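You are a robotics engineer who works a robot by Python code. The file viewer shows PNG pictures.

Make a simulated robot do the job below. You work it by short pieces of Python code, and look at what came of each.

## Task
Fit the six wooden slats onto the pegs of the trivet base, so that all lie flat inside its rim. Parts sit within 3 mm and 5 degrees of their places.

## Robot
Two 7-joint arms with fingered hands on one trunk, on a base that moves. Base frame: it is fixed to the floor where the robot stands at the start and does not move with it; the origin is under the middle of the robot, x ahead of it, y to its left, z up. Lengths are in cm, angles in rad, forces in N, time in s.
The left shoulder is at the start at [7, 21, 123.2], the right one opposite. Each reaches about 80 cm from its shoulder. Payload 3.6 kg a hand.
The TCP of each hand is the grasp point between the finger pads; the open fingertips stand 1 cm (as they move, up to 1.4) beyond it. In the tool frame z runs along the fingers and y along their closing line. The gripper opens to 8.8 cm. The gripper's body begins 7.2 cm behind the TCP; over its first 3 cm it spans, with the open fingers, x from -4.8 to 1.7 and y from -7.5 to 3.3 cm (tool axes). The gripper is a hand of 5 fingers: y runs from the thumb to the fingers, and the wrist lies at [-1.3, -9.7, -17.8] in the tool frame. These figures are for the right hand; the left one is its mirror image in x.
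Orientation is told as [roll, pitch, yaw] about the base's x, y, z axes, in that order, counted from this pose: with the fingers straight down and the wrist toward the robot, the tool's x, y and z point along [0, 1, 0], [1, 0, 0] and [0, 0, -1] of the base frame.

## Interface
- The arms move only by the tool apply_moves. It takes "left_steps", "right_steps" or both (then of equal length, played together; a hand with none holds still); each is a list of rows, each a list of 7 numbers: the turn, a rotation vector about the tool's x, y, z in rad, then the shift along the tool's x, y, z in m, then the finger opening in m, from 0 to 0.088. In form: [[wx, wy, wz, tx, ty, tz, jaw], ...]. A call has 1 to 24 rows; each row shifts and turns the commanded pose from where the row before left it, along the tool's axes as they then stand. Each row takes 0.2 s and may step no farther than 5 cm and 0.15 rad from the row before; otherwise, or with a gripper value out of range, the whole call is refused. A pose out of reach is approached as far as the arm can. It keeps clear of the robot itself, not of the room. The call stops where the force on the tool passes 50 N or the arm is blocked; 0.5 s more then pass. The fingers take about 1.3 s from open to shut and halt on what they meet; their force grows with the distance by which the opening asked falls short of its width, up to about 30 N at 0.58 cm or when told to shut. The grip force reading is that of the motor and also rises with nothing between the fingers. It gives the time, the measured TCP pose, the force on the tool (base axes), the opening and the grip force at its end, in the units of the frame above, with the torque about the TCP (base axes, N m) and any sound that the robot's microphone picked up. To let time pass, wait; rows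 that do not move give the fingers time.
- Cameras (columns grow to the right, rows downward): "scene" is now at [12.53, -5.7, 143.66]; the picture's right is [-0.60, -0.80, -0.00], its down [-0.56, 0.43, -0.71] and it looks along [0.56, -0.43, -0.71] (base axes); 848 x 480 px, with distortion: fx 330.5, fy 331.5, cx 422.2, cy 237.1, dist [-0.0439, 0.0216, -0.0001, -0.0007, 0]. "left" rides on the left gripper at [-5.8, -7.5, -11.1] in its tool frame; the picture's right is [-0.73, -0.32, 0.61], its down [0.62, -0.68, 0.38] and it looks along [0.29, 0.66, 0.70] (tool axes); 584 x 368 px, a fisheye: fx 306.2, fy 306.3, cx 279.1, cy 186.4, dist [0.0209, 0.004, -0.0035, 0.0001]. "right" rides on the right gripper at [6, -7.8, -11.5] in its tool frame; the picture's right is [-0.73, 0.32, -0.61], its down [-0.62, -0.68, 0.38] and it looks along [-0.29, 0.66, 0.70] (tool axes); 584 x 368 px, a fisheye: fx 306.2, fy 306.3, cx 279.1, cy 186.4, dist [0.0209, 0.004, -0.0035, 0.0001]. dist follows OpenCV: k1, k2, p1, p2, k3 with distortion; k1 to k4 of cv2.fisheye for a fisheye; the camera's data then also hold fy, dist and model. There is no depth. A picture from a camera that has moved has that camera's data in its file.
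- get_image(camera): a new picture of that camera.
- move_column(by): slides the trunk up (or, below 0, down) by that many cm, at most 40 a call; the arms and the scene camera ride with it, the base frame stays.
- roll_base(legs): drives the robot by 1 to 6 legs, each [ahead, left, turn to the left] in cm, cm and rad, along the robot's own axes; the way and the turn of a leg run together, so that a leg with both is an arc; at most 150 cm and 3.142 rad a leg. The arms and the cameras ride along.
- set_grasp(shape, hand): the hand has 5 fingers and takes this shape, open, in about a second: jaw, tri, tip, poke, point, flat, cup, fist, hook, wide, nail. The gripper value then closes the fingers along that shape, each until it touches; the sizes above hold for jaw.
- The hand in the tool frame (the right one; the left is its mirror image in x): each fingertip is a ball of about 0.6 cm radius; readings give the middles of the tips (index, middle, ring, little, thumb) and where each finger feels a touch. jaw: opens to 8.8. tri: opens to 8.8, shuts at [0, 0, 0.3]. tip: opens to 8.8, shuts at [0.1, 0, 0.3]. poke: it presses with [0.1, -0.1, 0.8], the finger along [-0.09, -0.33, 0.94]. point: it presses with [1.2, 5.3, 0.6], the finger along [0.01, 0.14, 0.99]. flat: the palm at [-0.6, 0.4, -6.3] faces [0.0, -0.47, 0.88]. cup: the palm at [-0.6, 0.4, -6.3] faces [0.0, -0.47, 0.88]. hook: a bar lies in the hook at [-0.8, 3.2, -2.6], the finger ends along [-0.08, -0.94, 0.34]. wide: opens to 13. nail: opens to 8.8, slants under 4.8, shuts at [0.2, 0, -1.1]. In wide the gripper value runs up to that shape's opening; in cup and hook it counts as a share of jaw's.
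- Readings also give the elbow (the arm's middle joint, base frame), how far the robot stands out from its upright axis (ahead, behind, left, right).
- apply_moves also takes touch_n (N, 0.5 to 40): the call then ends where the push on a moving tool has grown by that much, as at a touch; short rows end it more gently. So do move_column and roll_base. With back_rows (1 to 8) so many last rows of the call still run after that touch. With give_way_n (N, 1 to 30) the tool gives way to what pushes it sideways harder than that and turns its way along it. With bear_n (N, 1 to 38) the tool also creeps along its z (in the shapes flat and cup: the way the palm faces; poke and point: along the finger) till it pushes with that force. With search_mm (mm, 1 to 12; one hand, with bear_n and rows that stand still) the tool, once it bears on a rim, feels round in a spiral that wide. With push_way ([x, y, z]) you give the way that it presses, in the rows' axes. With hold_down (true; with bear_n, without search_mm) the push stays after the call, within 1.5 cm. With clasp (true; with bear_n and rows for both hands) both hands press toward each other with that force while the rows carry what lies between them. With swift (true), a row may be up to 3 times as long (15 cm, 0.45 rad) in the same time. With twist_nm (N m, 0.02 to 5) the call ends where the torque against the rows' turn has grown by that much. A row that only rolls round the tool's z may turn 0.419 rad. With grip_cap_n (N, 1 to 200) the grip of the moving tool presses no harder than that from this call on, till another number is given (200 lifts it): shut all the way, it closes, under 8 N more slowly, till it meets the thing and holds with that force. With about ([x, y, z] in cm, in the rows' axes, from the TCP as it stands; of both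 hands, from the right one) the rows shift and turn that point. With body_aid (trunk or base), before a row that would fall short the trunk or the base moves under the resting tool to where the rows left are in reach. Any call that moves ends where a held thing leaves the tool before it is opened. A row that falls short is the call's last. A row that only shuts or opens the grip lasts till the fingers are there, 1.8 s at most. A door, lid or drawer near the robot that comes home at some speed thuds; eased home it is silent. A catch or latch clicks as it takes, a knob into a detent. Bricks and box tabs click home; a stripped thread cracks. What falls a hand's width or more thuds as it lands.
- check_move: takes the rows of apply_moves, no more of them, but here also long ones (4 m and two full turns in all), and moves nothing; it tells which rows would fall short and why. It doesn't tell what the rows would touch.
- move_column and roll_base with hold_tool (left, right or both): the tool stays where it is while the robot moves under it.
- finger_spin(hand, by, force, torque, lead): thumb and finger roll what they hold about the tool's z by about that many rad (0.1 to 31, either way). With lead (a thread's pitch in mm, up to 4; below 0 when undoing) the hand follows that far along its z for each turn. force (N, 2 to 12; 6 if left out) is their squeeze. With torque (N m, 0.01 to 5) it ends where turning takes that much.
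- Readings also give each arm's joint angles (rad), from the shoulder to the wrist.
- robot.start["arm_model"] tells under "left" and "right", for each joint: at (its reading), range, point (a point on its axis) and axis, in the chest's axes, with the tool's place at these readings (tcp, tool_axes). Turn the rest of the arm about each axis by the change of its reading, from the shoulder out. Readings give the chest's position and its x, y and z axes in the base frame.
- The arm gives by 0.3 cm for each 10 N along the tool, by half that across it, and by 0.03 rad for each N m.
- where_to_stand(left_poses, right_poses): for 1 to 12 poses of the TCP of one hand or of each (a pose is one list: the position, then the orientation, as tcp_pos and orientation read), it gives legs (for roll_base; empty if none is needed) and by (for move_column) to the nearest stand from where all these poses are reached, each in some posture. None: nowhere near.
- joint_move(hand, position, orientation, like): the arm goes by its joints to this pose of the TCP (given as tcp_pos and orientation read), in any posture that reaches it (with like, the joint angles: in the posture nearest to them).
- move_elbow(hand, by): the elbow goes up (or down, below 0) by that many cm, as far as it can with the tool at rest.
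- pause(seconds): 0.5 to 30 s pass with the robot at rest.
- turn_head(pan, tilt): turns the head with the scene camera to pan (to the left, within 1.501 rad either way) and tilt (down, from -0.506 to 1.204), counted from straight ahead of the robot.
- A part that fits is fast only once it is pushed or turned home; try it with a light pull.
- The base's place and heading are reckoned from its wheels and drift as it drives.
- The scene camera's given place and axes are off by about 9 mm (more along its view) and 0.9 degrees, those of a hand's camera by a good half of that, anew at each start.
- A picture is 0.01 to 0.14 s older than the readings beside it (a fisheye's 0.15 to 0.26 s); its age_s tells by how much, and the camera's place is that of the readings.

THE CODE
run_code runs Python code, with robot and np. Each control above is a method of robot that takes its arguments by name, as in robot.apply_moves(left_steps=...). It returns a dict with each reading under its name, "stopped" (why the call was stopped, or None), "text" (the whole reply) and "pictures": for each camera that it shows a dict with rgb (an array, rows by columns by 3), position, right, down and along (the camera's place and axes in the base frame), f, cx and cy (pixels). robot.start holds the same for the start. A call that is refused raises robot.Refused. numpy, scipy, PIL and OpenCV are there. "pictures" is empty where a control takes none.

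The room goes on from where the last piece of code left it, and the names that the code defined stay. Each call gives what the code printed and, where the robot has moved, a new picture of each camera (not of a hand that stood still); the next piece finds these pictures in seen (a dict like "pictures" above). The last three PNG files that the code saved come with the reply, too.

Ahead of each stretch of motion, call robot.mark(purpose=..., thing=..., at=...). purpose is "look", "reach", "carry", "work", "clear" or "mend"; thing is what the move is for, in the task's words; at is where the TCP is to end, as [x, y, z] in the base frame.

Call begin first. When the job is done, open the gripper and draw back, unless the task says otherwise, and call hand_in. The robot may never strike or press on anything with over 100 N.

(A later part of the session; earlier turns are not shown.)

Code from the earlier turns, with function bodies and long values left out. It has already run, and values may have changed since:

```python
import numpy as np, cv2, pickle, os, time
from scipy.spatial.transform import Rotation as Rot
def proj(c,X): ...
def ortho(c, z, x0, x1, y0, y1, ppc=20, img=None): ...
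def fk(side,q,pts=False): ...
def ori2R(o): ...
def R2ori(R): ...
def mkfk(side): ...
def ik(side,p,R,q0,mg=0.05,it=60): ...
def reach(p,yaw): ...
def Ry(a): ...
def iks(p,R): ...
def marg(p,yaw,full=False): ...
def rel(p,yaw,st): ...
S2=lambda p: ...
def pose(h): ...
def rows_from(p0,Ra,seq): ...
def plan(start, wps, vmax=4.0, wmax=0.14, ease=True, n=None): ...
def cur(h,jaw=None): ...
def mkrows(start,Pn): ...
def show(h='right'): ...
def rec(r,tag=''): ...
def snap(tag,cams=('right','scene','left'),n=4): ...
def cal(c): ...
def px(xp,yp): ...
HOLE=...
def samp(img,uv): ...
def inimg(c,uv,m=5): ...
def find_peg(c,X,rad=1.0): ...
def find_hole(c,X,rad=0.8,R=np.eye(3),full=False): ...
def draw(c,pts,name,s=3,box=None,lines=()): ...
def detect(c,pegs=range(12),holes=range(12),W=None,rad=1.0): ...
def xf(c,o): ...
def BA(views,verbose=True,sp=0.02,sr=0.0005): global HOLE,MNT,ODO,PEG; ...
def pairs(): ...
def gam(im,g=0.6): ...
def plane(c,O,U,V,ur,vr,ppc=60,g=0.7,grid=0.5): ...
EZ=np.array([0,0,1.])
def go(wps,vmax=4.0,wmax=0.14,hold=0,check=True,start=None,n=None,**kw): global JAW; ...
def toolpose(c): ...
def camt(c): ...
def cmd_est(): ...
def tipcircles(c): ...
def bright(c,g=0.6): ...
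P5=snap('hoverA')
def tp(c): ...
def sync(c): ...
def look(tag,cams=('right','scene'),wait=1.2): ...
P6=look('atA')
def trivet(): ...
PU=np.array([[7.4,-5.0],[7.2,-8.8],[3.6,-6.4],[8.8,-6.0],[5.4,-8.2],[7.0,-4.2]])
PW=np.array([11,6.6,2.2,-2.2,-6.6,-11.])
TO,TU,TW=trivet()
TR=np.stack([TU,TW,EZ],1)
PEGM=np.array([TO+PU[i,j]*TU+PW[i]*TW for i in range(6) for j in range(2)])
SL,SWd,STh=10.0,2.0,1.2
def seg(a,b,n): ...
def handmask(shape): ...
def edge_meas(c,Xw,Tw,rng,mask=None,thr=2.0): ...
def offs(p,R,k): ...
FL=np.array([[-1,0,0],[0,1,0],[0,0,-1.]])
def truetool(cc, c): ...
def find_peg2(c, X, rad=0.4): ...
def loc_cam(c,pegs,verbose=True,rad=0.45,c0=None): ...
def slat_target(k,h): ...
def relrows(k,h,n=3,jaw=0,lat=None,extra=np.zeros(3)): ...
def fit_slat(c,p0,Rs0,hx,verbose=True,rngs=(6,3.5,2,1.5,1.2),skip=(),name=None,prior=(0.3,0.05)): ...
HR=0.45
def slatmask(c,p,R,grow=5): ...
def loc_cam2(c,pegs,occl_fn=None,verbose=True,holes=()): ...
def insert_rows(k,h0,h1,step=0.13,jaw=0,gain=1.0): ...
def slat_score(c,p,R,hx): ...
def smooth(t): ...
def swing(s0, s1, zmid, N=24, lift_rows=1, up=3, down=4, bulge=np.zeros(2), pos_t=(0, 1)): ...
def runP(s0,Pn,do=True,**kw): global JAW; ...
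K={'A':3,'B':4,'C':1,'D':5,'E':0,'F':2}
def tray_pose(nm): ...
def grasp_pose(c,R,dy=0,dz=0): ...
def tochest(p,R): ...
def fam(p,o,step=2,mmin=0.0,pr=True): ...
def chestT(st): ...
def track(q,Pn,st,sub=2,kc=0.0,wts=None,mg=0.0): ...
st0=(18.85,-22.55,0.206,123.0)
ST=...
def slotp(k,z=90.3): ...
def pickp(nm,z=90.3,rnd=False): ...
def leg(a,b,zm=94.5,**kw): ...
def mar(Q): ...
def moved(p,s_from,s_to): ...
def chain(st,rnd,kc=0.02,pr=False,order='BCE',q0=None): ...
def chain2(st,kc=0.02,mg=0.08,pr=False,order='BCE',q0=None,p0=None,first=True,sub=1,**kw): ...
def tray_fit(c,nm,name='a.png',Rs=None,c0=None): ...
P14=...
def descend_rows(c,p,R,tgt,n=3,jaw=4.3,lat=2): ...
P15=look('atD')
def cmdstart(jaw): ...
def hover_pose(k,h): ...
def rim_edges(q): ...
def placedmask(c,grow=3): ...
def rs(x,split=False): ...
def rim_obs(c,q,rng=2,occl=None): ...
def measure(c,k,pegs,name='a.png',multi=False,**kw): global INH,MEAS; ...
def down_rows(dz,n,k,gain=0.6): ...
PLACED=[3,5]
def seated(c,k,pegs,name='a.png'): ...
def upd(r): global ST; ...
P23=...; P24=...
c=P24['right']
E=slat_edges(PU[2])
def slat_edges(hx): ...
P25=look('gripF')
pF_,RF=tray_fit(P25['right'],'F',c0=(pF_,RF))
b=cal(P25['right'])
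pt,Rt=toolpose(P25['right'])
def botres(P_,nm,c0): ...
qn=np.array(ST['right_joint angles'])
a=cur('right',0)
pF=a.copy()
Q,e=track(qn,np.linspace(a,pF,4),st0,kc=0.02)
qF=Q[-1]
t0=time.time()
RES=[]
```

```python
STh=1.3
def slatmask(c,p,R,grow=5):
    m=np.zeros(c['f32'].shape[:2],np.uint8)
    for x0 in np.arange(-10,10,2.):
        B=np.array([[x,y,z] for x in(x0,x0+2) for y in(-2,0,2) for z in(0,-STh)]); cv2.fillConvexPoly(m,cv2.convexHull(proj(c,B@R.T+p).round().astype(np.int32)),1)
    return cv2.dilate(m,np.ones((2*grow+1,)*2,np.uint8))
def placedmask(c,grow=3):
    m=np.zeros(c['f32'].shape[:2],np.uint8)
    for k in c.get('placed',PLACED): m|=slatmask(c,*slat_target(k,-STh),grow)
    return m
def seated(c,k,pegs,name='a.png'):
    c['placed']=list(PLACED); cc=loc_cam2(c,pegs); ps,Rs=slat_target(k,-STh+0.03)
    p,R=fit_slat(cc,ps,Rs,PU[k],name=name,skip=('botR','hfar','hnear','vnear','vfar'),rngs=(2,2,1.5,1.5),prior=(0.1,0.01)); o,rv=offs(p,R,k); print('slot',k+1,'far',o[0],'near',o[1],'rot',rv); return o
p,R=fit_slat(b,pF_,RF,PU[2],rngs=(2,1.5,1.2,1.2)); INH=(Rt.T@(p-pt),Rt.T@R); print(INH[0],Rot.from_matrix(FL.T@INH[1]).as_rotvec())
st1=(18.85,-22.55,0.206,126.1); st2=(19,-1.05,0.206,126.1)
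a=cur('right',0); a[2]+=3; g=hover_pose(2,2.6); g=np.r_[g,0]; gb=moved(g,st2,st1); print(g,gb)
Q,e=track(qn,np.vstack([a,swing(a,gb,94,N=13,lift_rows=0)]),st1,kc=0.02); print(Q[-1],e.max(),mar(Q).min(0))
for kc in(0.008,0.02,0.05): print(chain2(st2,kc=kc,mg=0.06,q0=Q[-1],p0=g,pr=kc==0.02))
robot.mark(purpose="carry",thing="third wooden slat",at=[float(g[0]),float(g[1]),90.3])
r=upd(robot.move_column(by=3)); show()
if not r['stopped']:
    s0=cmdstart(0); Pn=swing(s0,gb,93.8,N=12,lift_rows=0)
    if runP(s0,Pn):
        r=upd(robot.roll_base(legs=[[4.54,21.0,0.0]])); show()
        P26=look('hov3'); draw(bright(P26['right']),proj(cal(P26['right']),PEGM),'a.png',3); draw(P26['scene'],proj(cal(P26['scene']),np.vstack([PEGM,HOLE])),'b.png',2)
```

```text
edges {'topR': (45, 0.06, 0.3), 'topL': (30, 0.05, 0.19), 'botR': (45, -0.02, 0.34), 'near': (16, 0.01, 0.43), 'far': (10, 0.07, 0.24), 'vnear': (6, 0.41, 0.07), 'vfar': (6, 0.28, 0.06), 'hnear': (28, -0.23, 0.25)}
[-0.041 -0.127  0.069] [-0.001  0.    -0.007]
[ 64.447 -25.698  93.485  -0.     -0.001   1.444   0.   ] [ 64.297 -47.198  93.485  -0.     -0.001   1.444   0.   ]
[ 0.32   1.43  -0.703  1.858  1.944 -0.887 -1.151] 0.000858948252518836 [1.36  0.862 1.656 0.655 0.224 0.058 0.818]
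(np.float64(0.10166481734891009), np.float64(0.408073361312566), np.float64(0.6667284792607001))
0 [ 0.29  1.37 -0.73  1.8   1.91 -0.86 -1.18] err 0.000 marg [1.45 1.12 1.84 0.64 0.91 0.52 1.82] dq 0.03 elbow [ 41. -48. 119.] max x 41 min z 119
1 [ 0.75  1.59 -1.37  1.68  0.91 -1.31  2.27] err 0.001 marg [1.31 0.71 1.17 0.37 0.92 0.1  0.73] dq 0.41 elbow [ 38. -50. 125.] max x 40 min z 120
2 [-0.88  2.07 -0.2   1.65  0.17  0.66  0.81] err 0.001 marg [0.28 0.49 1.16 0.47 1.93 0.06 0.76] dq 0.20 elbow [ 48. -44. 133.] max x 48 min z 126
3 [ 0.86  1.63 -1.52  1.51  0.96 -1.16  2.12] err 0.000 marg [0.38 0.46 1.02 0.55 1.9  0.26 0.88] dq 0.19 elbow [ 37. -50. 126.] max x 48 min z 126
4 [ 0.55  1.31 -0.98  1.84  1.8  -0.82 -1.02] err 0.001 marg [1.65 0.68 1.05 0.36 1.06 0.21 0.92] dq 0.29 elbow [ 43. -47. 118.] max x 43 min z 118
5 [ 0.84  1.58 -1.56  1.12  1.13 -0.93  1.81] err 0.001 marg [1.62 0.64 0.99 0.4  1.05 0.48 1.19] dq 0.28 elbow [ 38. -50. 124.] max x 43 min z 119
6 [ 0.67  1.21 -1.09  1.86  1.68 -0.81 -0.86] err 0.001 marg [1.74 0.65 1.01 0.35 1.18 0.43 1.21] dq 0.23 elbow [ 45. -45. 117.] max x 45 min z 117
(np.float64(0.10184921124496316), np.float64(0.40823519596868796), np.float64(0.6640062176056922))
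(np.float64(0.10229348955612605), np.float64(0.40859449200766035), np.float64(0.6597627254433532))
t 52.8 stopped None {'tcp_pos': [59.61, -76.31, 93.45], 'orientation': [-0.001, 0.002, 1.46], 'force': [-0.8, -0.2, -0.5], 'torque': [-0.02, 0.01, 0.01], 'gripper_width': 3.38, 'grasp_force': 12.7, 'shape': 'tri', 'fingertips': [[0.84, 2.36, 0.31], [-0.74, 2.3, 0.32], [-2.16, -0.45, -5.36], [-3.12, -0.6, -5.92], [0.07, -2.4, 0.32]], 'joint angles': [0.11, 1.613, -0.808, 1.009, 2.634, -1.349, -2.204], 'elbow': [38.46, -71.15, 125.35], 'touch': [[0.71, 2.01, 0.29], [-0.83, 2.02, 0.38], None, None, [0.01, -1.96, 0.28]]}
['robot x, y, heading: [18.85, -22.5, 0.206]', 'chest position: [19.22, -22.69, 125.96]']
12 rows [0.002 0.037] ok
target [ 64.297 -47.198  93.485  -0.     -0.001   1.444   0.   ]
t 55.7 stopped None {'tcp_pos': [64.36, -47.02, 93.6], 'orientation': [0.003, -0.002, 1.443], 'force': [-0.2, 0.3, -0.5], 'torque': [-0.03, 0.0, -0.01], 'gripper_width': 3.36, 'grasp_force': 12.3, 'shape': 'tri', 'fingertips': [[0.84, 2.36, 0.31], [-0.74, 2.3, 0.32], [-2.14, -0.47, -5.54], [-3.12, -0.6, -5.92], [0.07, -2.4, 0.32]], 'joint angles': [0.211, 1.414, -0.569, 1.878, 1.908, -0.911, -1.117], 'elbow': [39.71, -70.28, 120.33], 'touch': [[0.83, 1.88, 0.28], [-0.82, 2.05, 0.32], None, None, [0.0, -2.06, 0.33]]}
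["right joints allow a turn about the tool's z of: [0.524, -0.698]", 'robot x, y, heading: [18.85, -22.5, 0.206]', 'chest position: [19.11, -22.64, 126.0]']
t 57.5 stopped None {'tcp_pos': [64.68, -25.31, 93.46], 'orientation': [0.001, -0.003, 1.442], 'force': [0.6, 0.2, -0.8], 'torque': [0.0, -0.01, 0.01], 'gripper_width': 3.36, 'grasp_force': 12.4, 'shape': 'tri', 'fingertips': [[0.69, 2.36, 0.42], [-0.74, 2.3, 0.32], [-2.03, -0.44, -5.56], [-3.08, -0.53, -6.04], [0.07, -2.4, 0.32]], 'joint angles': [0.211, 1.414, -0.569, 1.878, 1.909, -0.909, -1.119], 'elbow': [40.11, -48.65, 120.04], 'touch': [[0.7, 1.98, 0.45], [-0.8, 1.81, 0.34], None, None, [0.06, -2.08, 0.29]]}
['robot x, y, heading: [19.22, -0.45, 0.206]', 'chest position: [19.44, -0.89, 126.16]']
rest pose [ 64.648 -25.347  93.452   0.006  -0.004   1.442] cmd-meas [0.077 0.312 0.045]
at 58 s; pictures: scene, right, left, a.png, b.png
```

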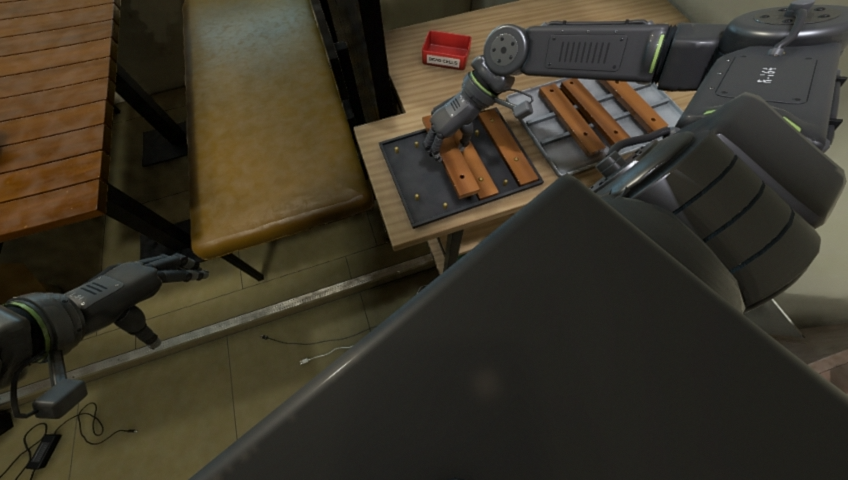

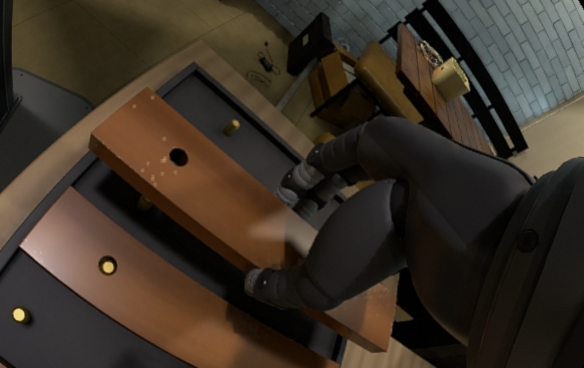

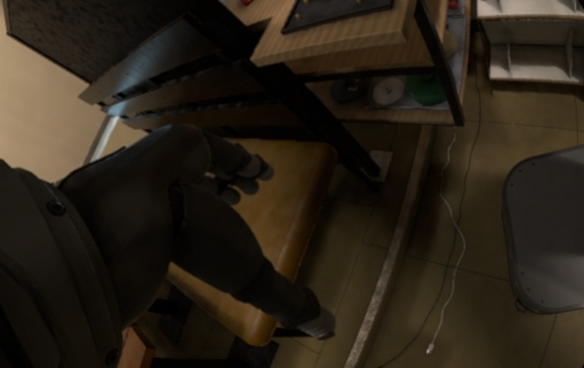

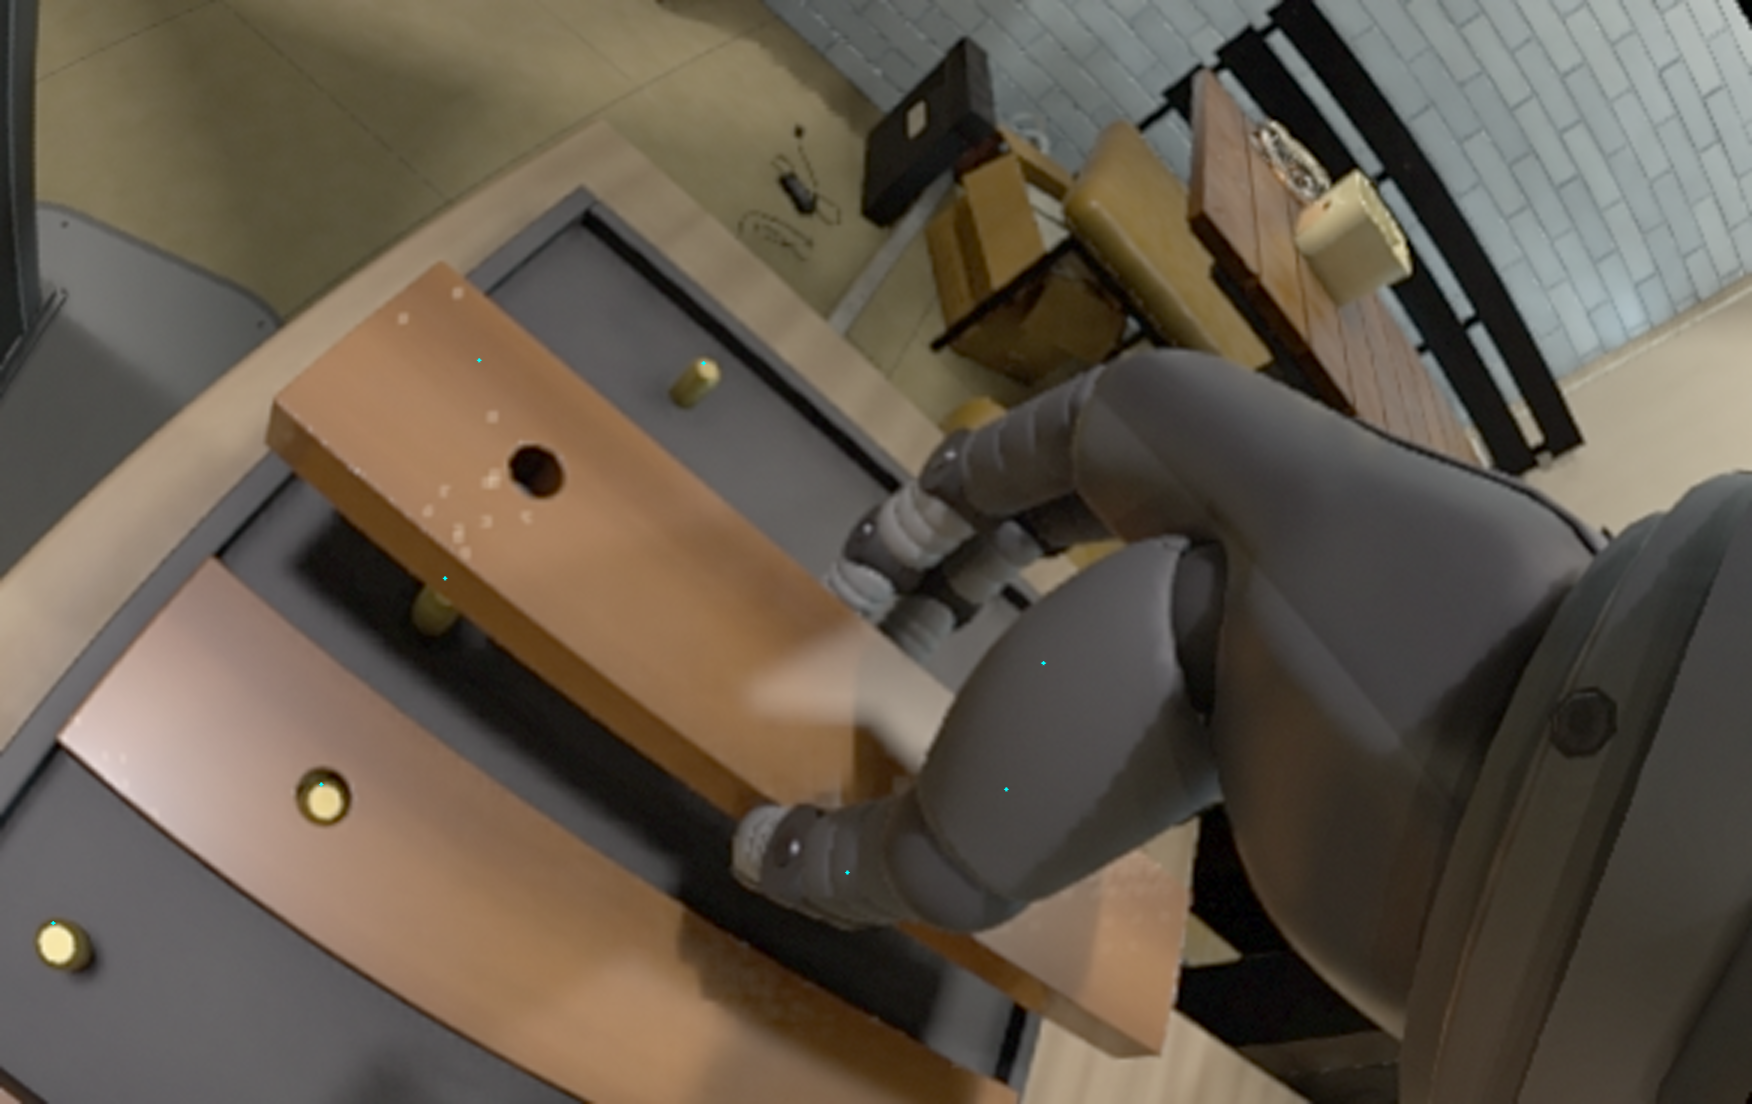

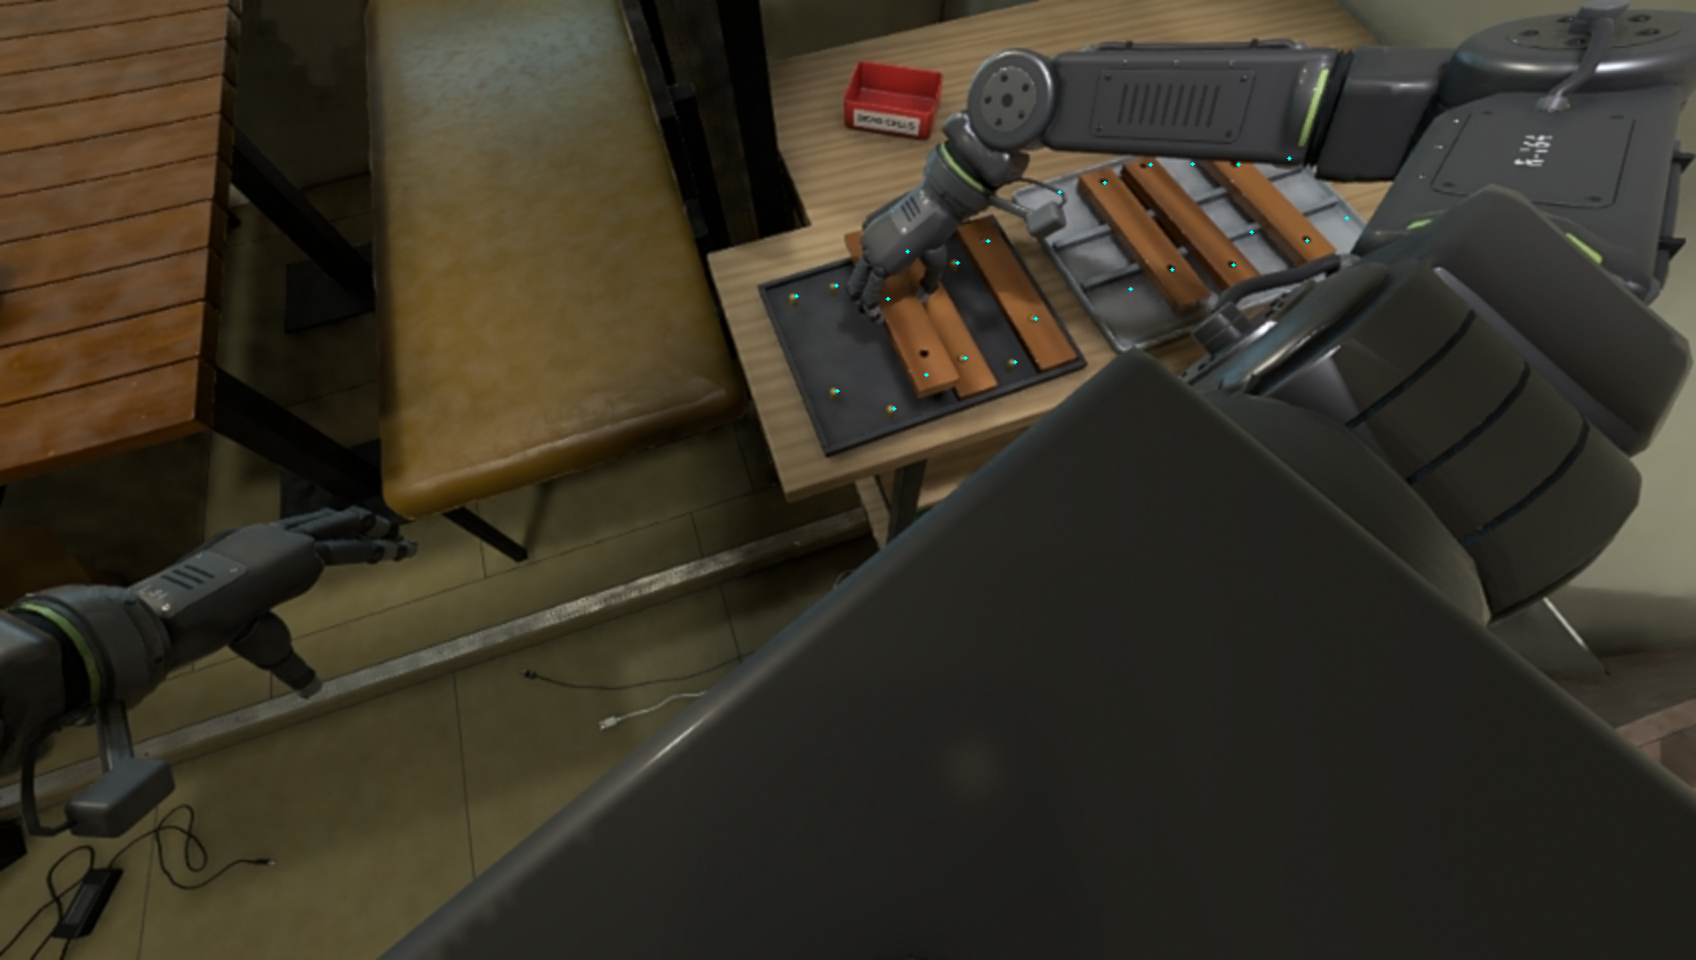

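```python
c=P26['right']; c['placed']=list(PLACED); b=cal(c); pt,Rt=toolpose(c); om=slatmask(b,pt+Rt@INH[0],Rt@INH[1],8)
cc=loc_cam2(c,[1,7,9],lambda a:om); pt2,Rt2=truetool(cc,c)
d=pt-pt2; dyaw=Rot.from_matrix(Rt@Rt2.T).as_rotvec(); print('world shift',d,dyaw)
sh=np.r_[d[:2],0]; TO=TO+sh; PEGM=PEGM+sh; HOLE=HOLE+sh
measure(c,2,[1,7,9],multi=True,name='b.png')
ROLL=0.0
def slat_target(k,h):
    R=TR@Rot.from_rotvec([ROLL if h>-1.25 else 0,0,0]).as_matrix()
    return TO+PW[k]*TW+h*EZ+R@np.array([0,0,STh]),R
ROLL=-0.05  # right (thumb) side up
rows=relrows(2,0.25,n=3,lat=2); ck=robot.check_move(right_steps=rows)['text']
if ck.startswith('every row'):
    r=upd(robot.apply_moves(right_steps=rows)); show()
    P27=look('low3'); measure(P27['right'],2,[1,3,7,9],multi=True)
```

```text
cam corr [-0.115 -0.318  0.15  -0.289 -0.047 -0.031] {1: [-0.06, -0.03], 7: [0.09, 0.05], 9: [-0.06, -0.04]} [('N', 25, 0.01, 0.08), ('L', 21, 0.13, 0.03), ('Li', 21, -0.16, 0.11)]
world shift [ 0.173 -0.24   0.077] [0.004 0.001 0.002]
cam corr [-0.038 -0.049  0.065 -0.295 -0.038 -0.038] {1: [-0.06, -0.03], 7: [0.09, 0.05], 9: [-0.05, -0.04]} [('N', 28, 0.01, 0.08), ('L', 21, 0.13, 0.03), ('Li', 21, -0.16, 0.11)]
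edges {'topR': (44, -0.01, 0.12), 'topL': (29, -0.02, 0.18), 'botR': (46, -0.01, 0.26), 'far': (10, -0.04, 0.46), 'vnear': (6, 0.15, 0.07), 'vfar': (6, -0.01, 0.12), 'hnear': (28, -0.08, 0.26)}
('near',) far [-0.006  0.541  2.469] near [-0.004  0.69   2.387] rot [ 0.007 -0.008 -0.015]
edges {'topR': (44, -0.03, 0.12), 'topL': (29, -0.05, 0.17), 'botR': (46, 0.03, 0.26), 'near': (16, 0.13, 0.11), 'far': (10, -0.05, 0.48), 'vnear': (6, 0.47, 0.06), 'vfar': (6, -0.04, 0.11), 'hnear': (28, -0.08, 0.23)}
() far [-0.013  0.529  2.483] near [-0.012  0.669  2.415] rot [ 0.004 -0.007 -0.014]
score 147 dmin 8.9 slat in tool [-0.071 -0.142  0.102] [ 0.004 -0.011 -0.016]
move [ 0.02  -0.505 -2.217] [ 0.054  0.007 -0.014]
t 58.8 stopped None {'tcp_pos': [64.6, -25.51, 91.22], 'orientation': [0.013, 0.055, 1.457], 'force': [0.0, 0.4, -0.9], 'torque': [0.01, 0.02, -0.02], 'gripper_width': 3.36, 'grasp_force': 11.7, 'shape': 'tri', 'fingertips': [[0.69, 2.36, 0.42], [-0.74, 2.3, 0.32], [-2.03, -0.44, -5.56], [-3.08, -0.53, -6.04], [0.07, -2.4, 0.32]], 'joint angles': [0.225, 1.363, -0.599, 1.847, 1.813, -0.944, -1.094], 'elbow': [40.34, -48.1, 118.79], 'touch': [[0.79, 2.0, 0.45], [-0.79, 1.97, 0.33], None, None, [0.02, -2.14, 0.31]]}
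["right joints allow a turn about the tool's z of: [0.524, -0.698]", 'robot x, y, heading: [19.22, -0.44, 0.206]', 'chest position: [19.43, -0.68, 125.98]']
rest pose [ 64.499 -25.618  91.271   0.012   0.054   1.456] cmd-meas [0.202 0.069 0.011]
cam corr [-0.156  0.223 -0.16  -0.124  0.088  0.087] {1: [0.1, 0.05], 3: [-0.17, -0.01], 7: [-0.0, -0.01], 9: [0.0, -0.01]} [('N', 33, 0.01, 0.07), ('L', 21, 0.09, 0.06), ('Li', 20, -0.12, 0.12)]
edges {'topR': (44, -0.01, 0.11), 'topL': (29, -0.01, 0.16), 'botR': (46, 0.02, 0.12), 'far': (10, -0.03, 0.26), 'vnear': (6, 0.32, 0.5), 'vfar': (6, 0.04, 0.13), 'hnear': (28, -0.16, 0.17)}
('near',) far [-0.11  -0.103  0.284] near [-0.11  -0.086  0.277] rot [-0.047 -0.001 -0.002]
score 148 dmin 0.7 slat in tool [-0.077 -0.127  0.134] [ 0.007 -0.011 -0.017]
at 59 s; pictures: scene, right, b.png, a.png
```

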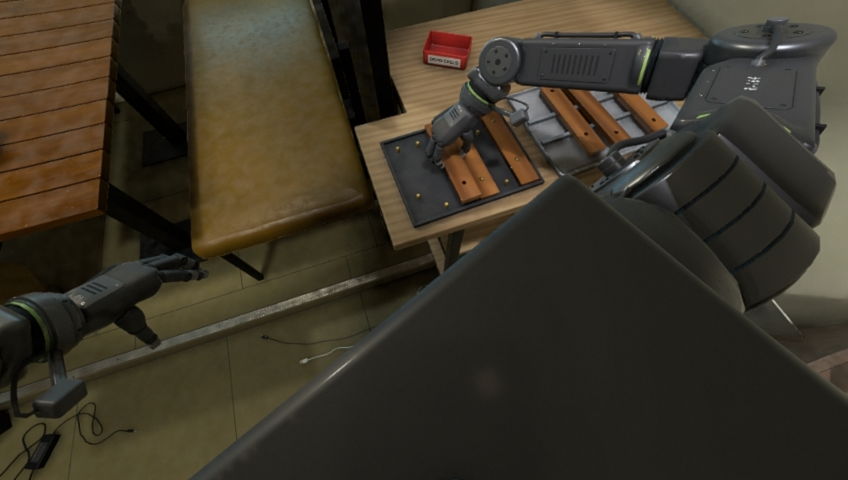

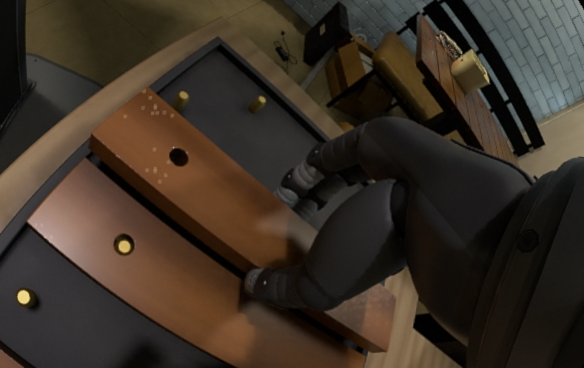

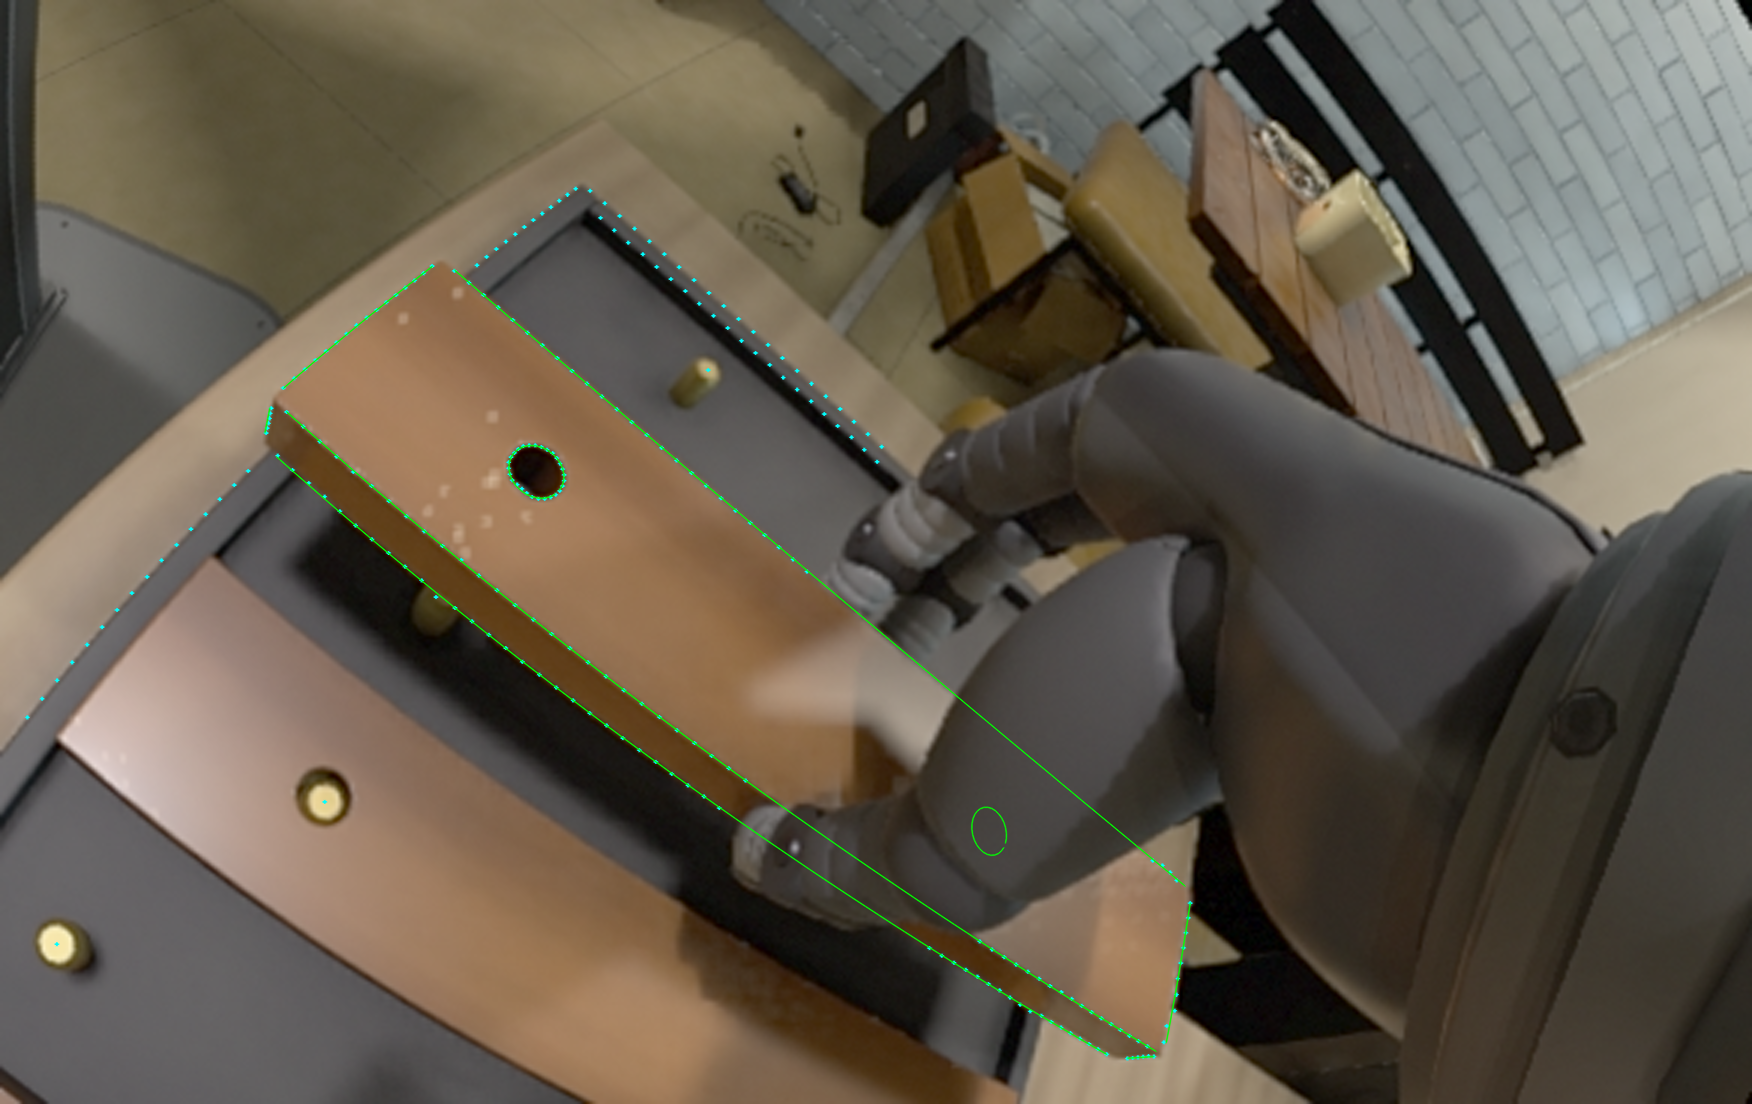

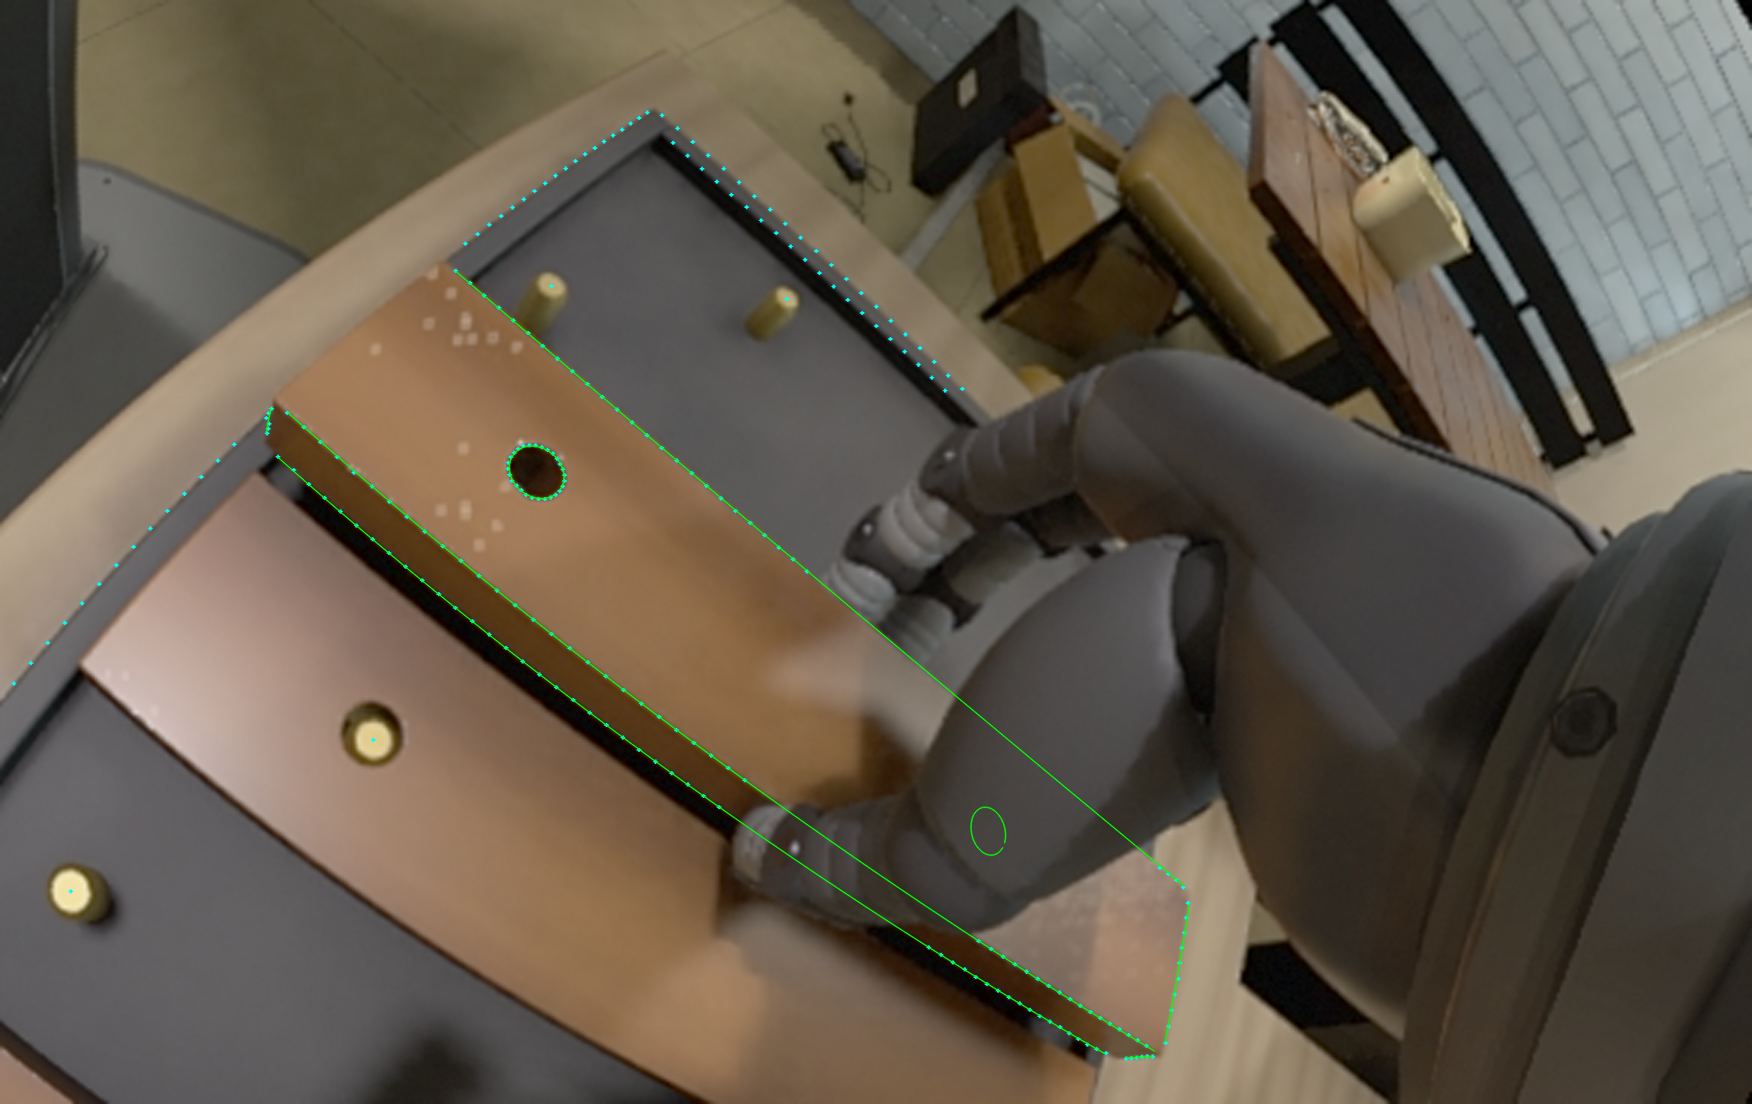

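```python
def down_rows(dz,n,k,gain=1.0):
    pt,Rt,p,R=MEAS; h=(p+R@np.array([0,0,-STh])-TO)[2]; ps,Rs=slat_target(k,h); R1=Rs@INH[1].T; p1=ps-R1@INH[0]
    rv=Rot.from_matrix(Rt.T@R1).as_rotvec()*gain; d=(p1-pt)*gain; R1=Rt@Rot.from_rotvec(rv).as_matrix(); print('corr',TR.T@d,rv)
    return rows_from(pt,Rt,[(pt+d-EZ*dz*a,R1,0) for a in np.linspace(0.05,1,n)])
r=upd(robot.apply_moves(right_steps=down_rows(0.8,6,2),touch_n=7)); show()
P28=look('in3'); measure(P28['right'],2,[1,3,7,9],multi=True)
```

```text
corr [ 0.111  0.1   -0.   ] [ 0.003  0.001 -0.002]
t 60.2 stopped None {'tcp_pos': [64.68, -25.38, 90.68], 'orientation': [0.012, 0.055, 1.457], 'force': [0.4, -0.6, 3.6], 'torque': [-0.11, 0.02, -0.01], 'gripper_width': 3.41, 'grasp_force': 12.2, 'shape': 'tri', 'fingertips': [[0.71, 2.41, 0.27], [-0.74, 2.3, 0.32], [-2.09, -0.24, -5.47], [-3.08, -0.53, -6.04], [-0.06, -2.39, 0.19]], 'joint angles': [0.23, 1.34, -0.604, 1.827, 1.796, -0.949, -1.1], 'elbow': [40.86, -47.59, 118.3], 'touch': [[0.77, 2.02, 0.36], [-0.82, 1.82, 0.27], None, None, [0.07, -2.19, 0.32]]}
["right joints allow a turn about the tool's z of: [0.524, -2.618]", 'robot x, y, heading: [19.22, -0.44, 0.206]', 'chest position: [19.4, -0.63, 125.99]']
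rest pose [ 64.739 -25.458  90.601   0.012   0.055   1.455] cmd-meas [ 0.022 -0.02  -0.115]
cam corr [-0.131  0.277 -0.303 -0.058  0.079  0.015] {1: [0.09, 0.01], 3: [-0.09, 0.02], 7: [-0.01, -0.01], 9: [0.01, -0.0]} [('N', 34, 0.01, 0.07), ('L', 22, 0.12, 0.08), ('Li', 21, -0.12, 0.13)]
edges {'topR': (43, -0.01, 0.14), 'topL': (30, -0.04, 0.16), 'botR': (45, 0.09, 0.12), 'far': (10, 0.01, 0.11), 'vnear': (6, -0.0, 0.04), 'vfar': (6, 0.25, 0.12), 'hnear': (28, -0.21, 0.22)}
('near',) far [ 0.068  0.019 -0.31 ] near [ 0.069 -0.022 -0.209] rot [-0.046  0.01   0.004]
edges {'topR': (43, -0.02, 0.15), 'topL': (30, -0.06, 0.15), 'botR': (45, 0.12, 0.13), 'near': (16, 0.12, 0.07), 'far': (10, 0.01, 0.11), 'vnear': (6, 0.24, 0.04), 'vfar': (6, 0.23, 0.12), 'hnear': (28, -0.17, 0.23)}
() far [ 0.059  0.013 -0.301] near [ 0.06  -0.03  -0.196] rot [-0.047  0.01   0.005]
score 144 dmin 4.5 slat in tool [-0.041 -0.121  0.113] [ 0.007  0.001 -0.011]
at 60 s; pictures: scene, right, a.png
```

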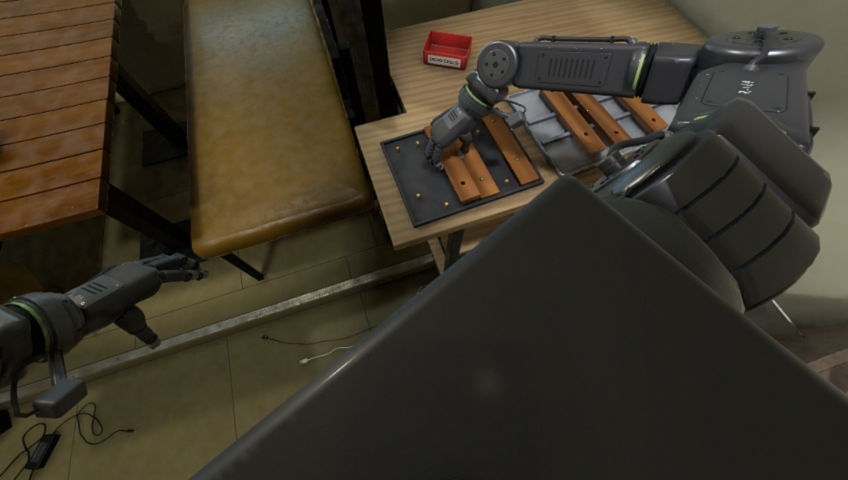

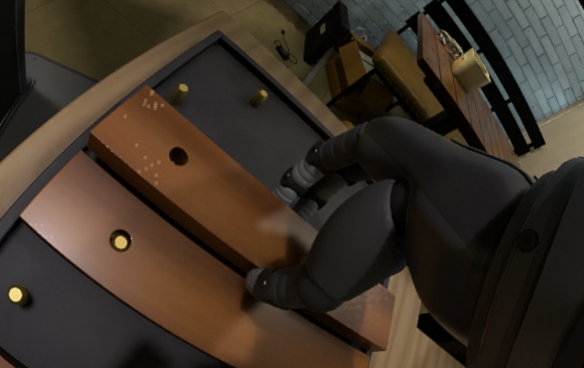

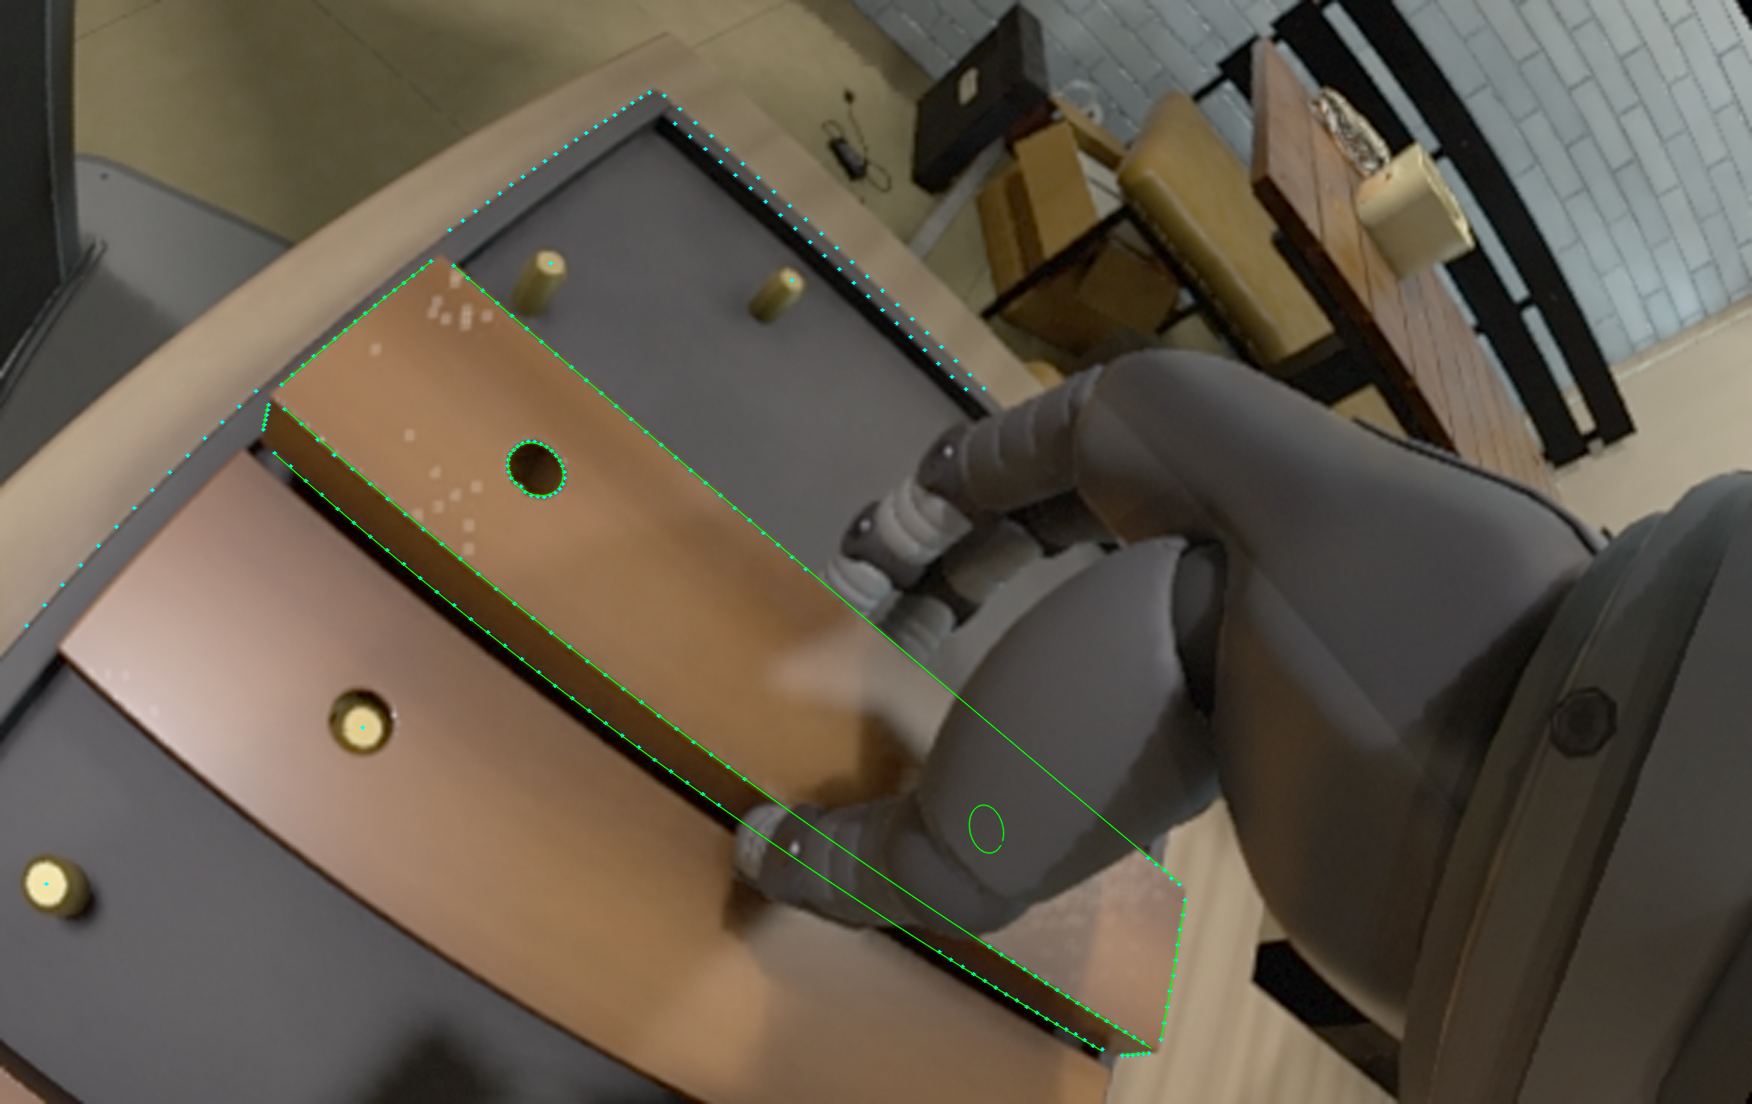

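```python
robot.mark(purpose="clear",thing="third wooden slat",at=[64.7,-25.4,94.0])
r=upd(robot.apply_moves(right_steps=[[0,0,0,0,0,0,0.047]])); JAW=4.7; show()
P29=look('rel3'); PLACED=[3,5,2]; seated(P29['right'],2,[1,3,7,9])
```

```text
t 62.2 stopped None {'tcp_pos': [64.68, -25.37, 90.63], 'orientation': [0.013, 0.055, 1.457], 'force': [0.5, 0.2, -0.2], 'torque': [-0.01, 0.02, 0.01], 'gripper_width': 4.74, 'grasp_force': 0.0, 'shape': 'tri', 'fingertips': [[0.68, 2.95, 0.43], [-0.74, 2.87, 0.3], [-2.11, -0.56, -4.69], [-3.01, -0.69, -5.25], [0.0, -3.14, 0.14]], 'joint angles': [0.23, 1.339, -0.604, 1.827, 1.796, -0.949, -1.098], 'elbow': [40.83, -47.59, 118.08], 'mean force': [0.19, 0.21, 0.41], 'touch': [None, None, None, None, [0.36, -3.49, 0.99]]}
["right joints allow a turn about the tool's z of: [0.524, -0.698]", 'robot x, y, heading: [19.22, -0.44, 0.206]', 'chest position: [19.42, -0.67, 125.98]']
rest pose [ 64.736 -25.461  90.558   0.013   0.054   1.455] cmd-meas [ 0.028  0.023 -0.081]
cam corr [-0.179  0.316 -0.237 -0.1    0.066  0.008] {1: [0.1, -0.0], 3: [-0.13, 0.01], 7: [0.02, 0.0], 9: [-0.02, -0.02]} [('N', 46, 0.02, 0.09), ('L', 22, 0.09, 0.09), ('Li', 21, -0.14, 0.15)]
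edges {'topR': (45, -0.0, 0.13), 'topL': (38, 0.0, 0.09), 'near': (16, 0.02, 0.11), 'far': (10, 0.03, 0.12)}
slot 3 far [ 0.069  0.021 -1.355] near [ 0.069  0.055 -1.334] rot [ 0.004  0.002 -0.003]
at 62 s; pictures: scene, right, a.png
```

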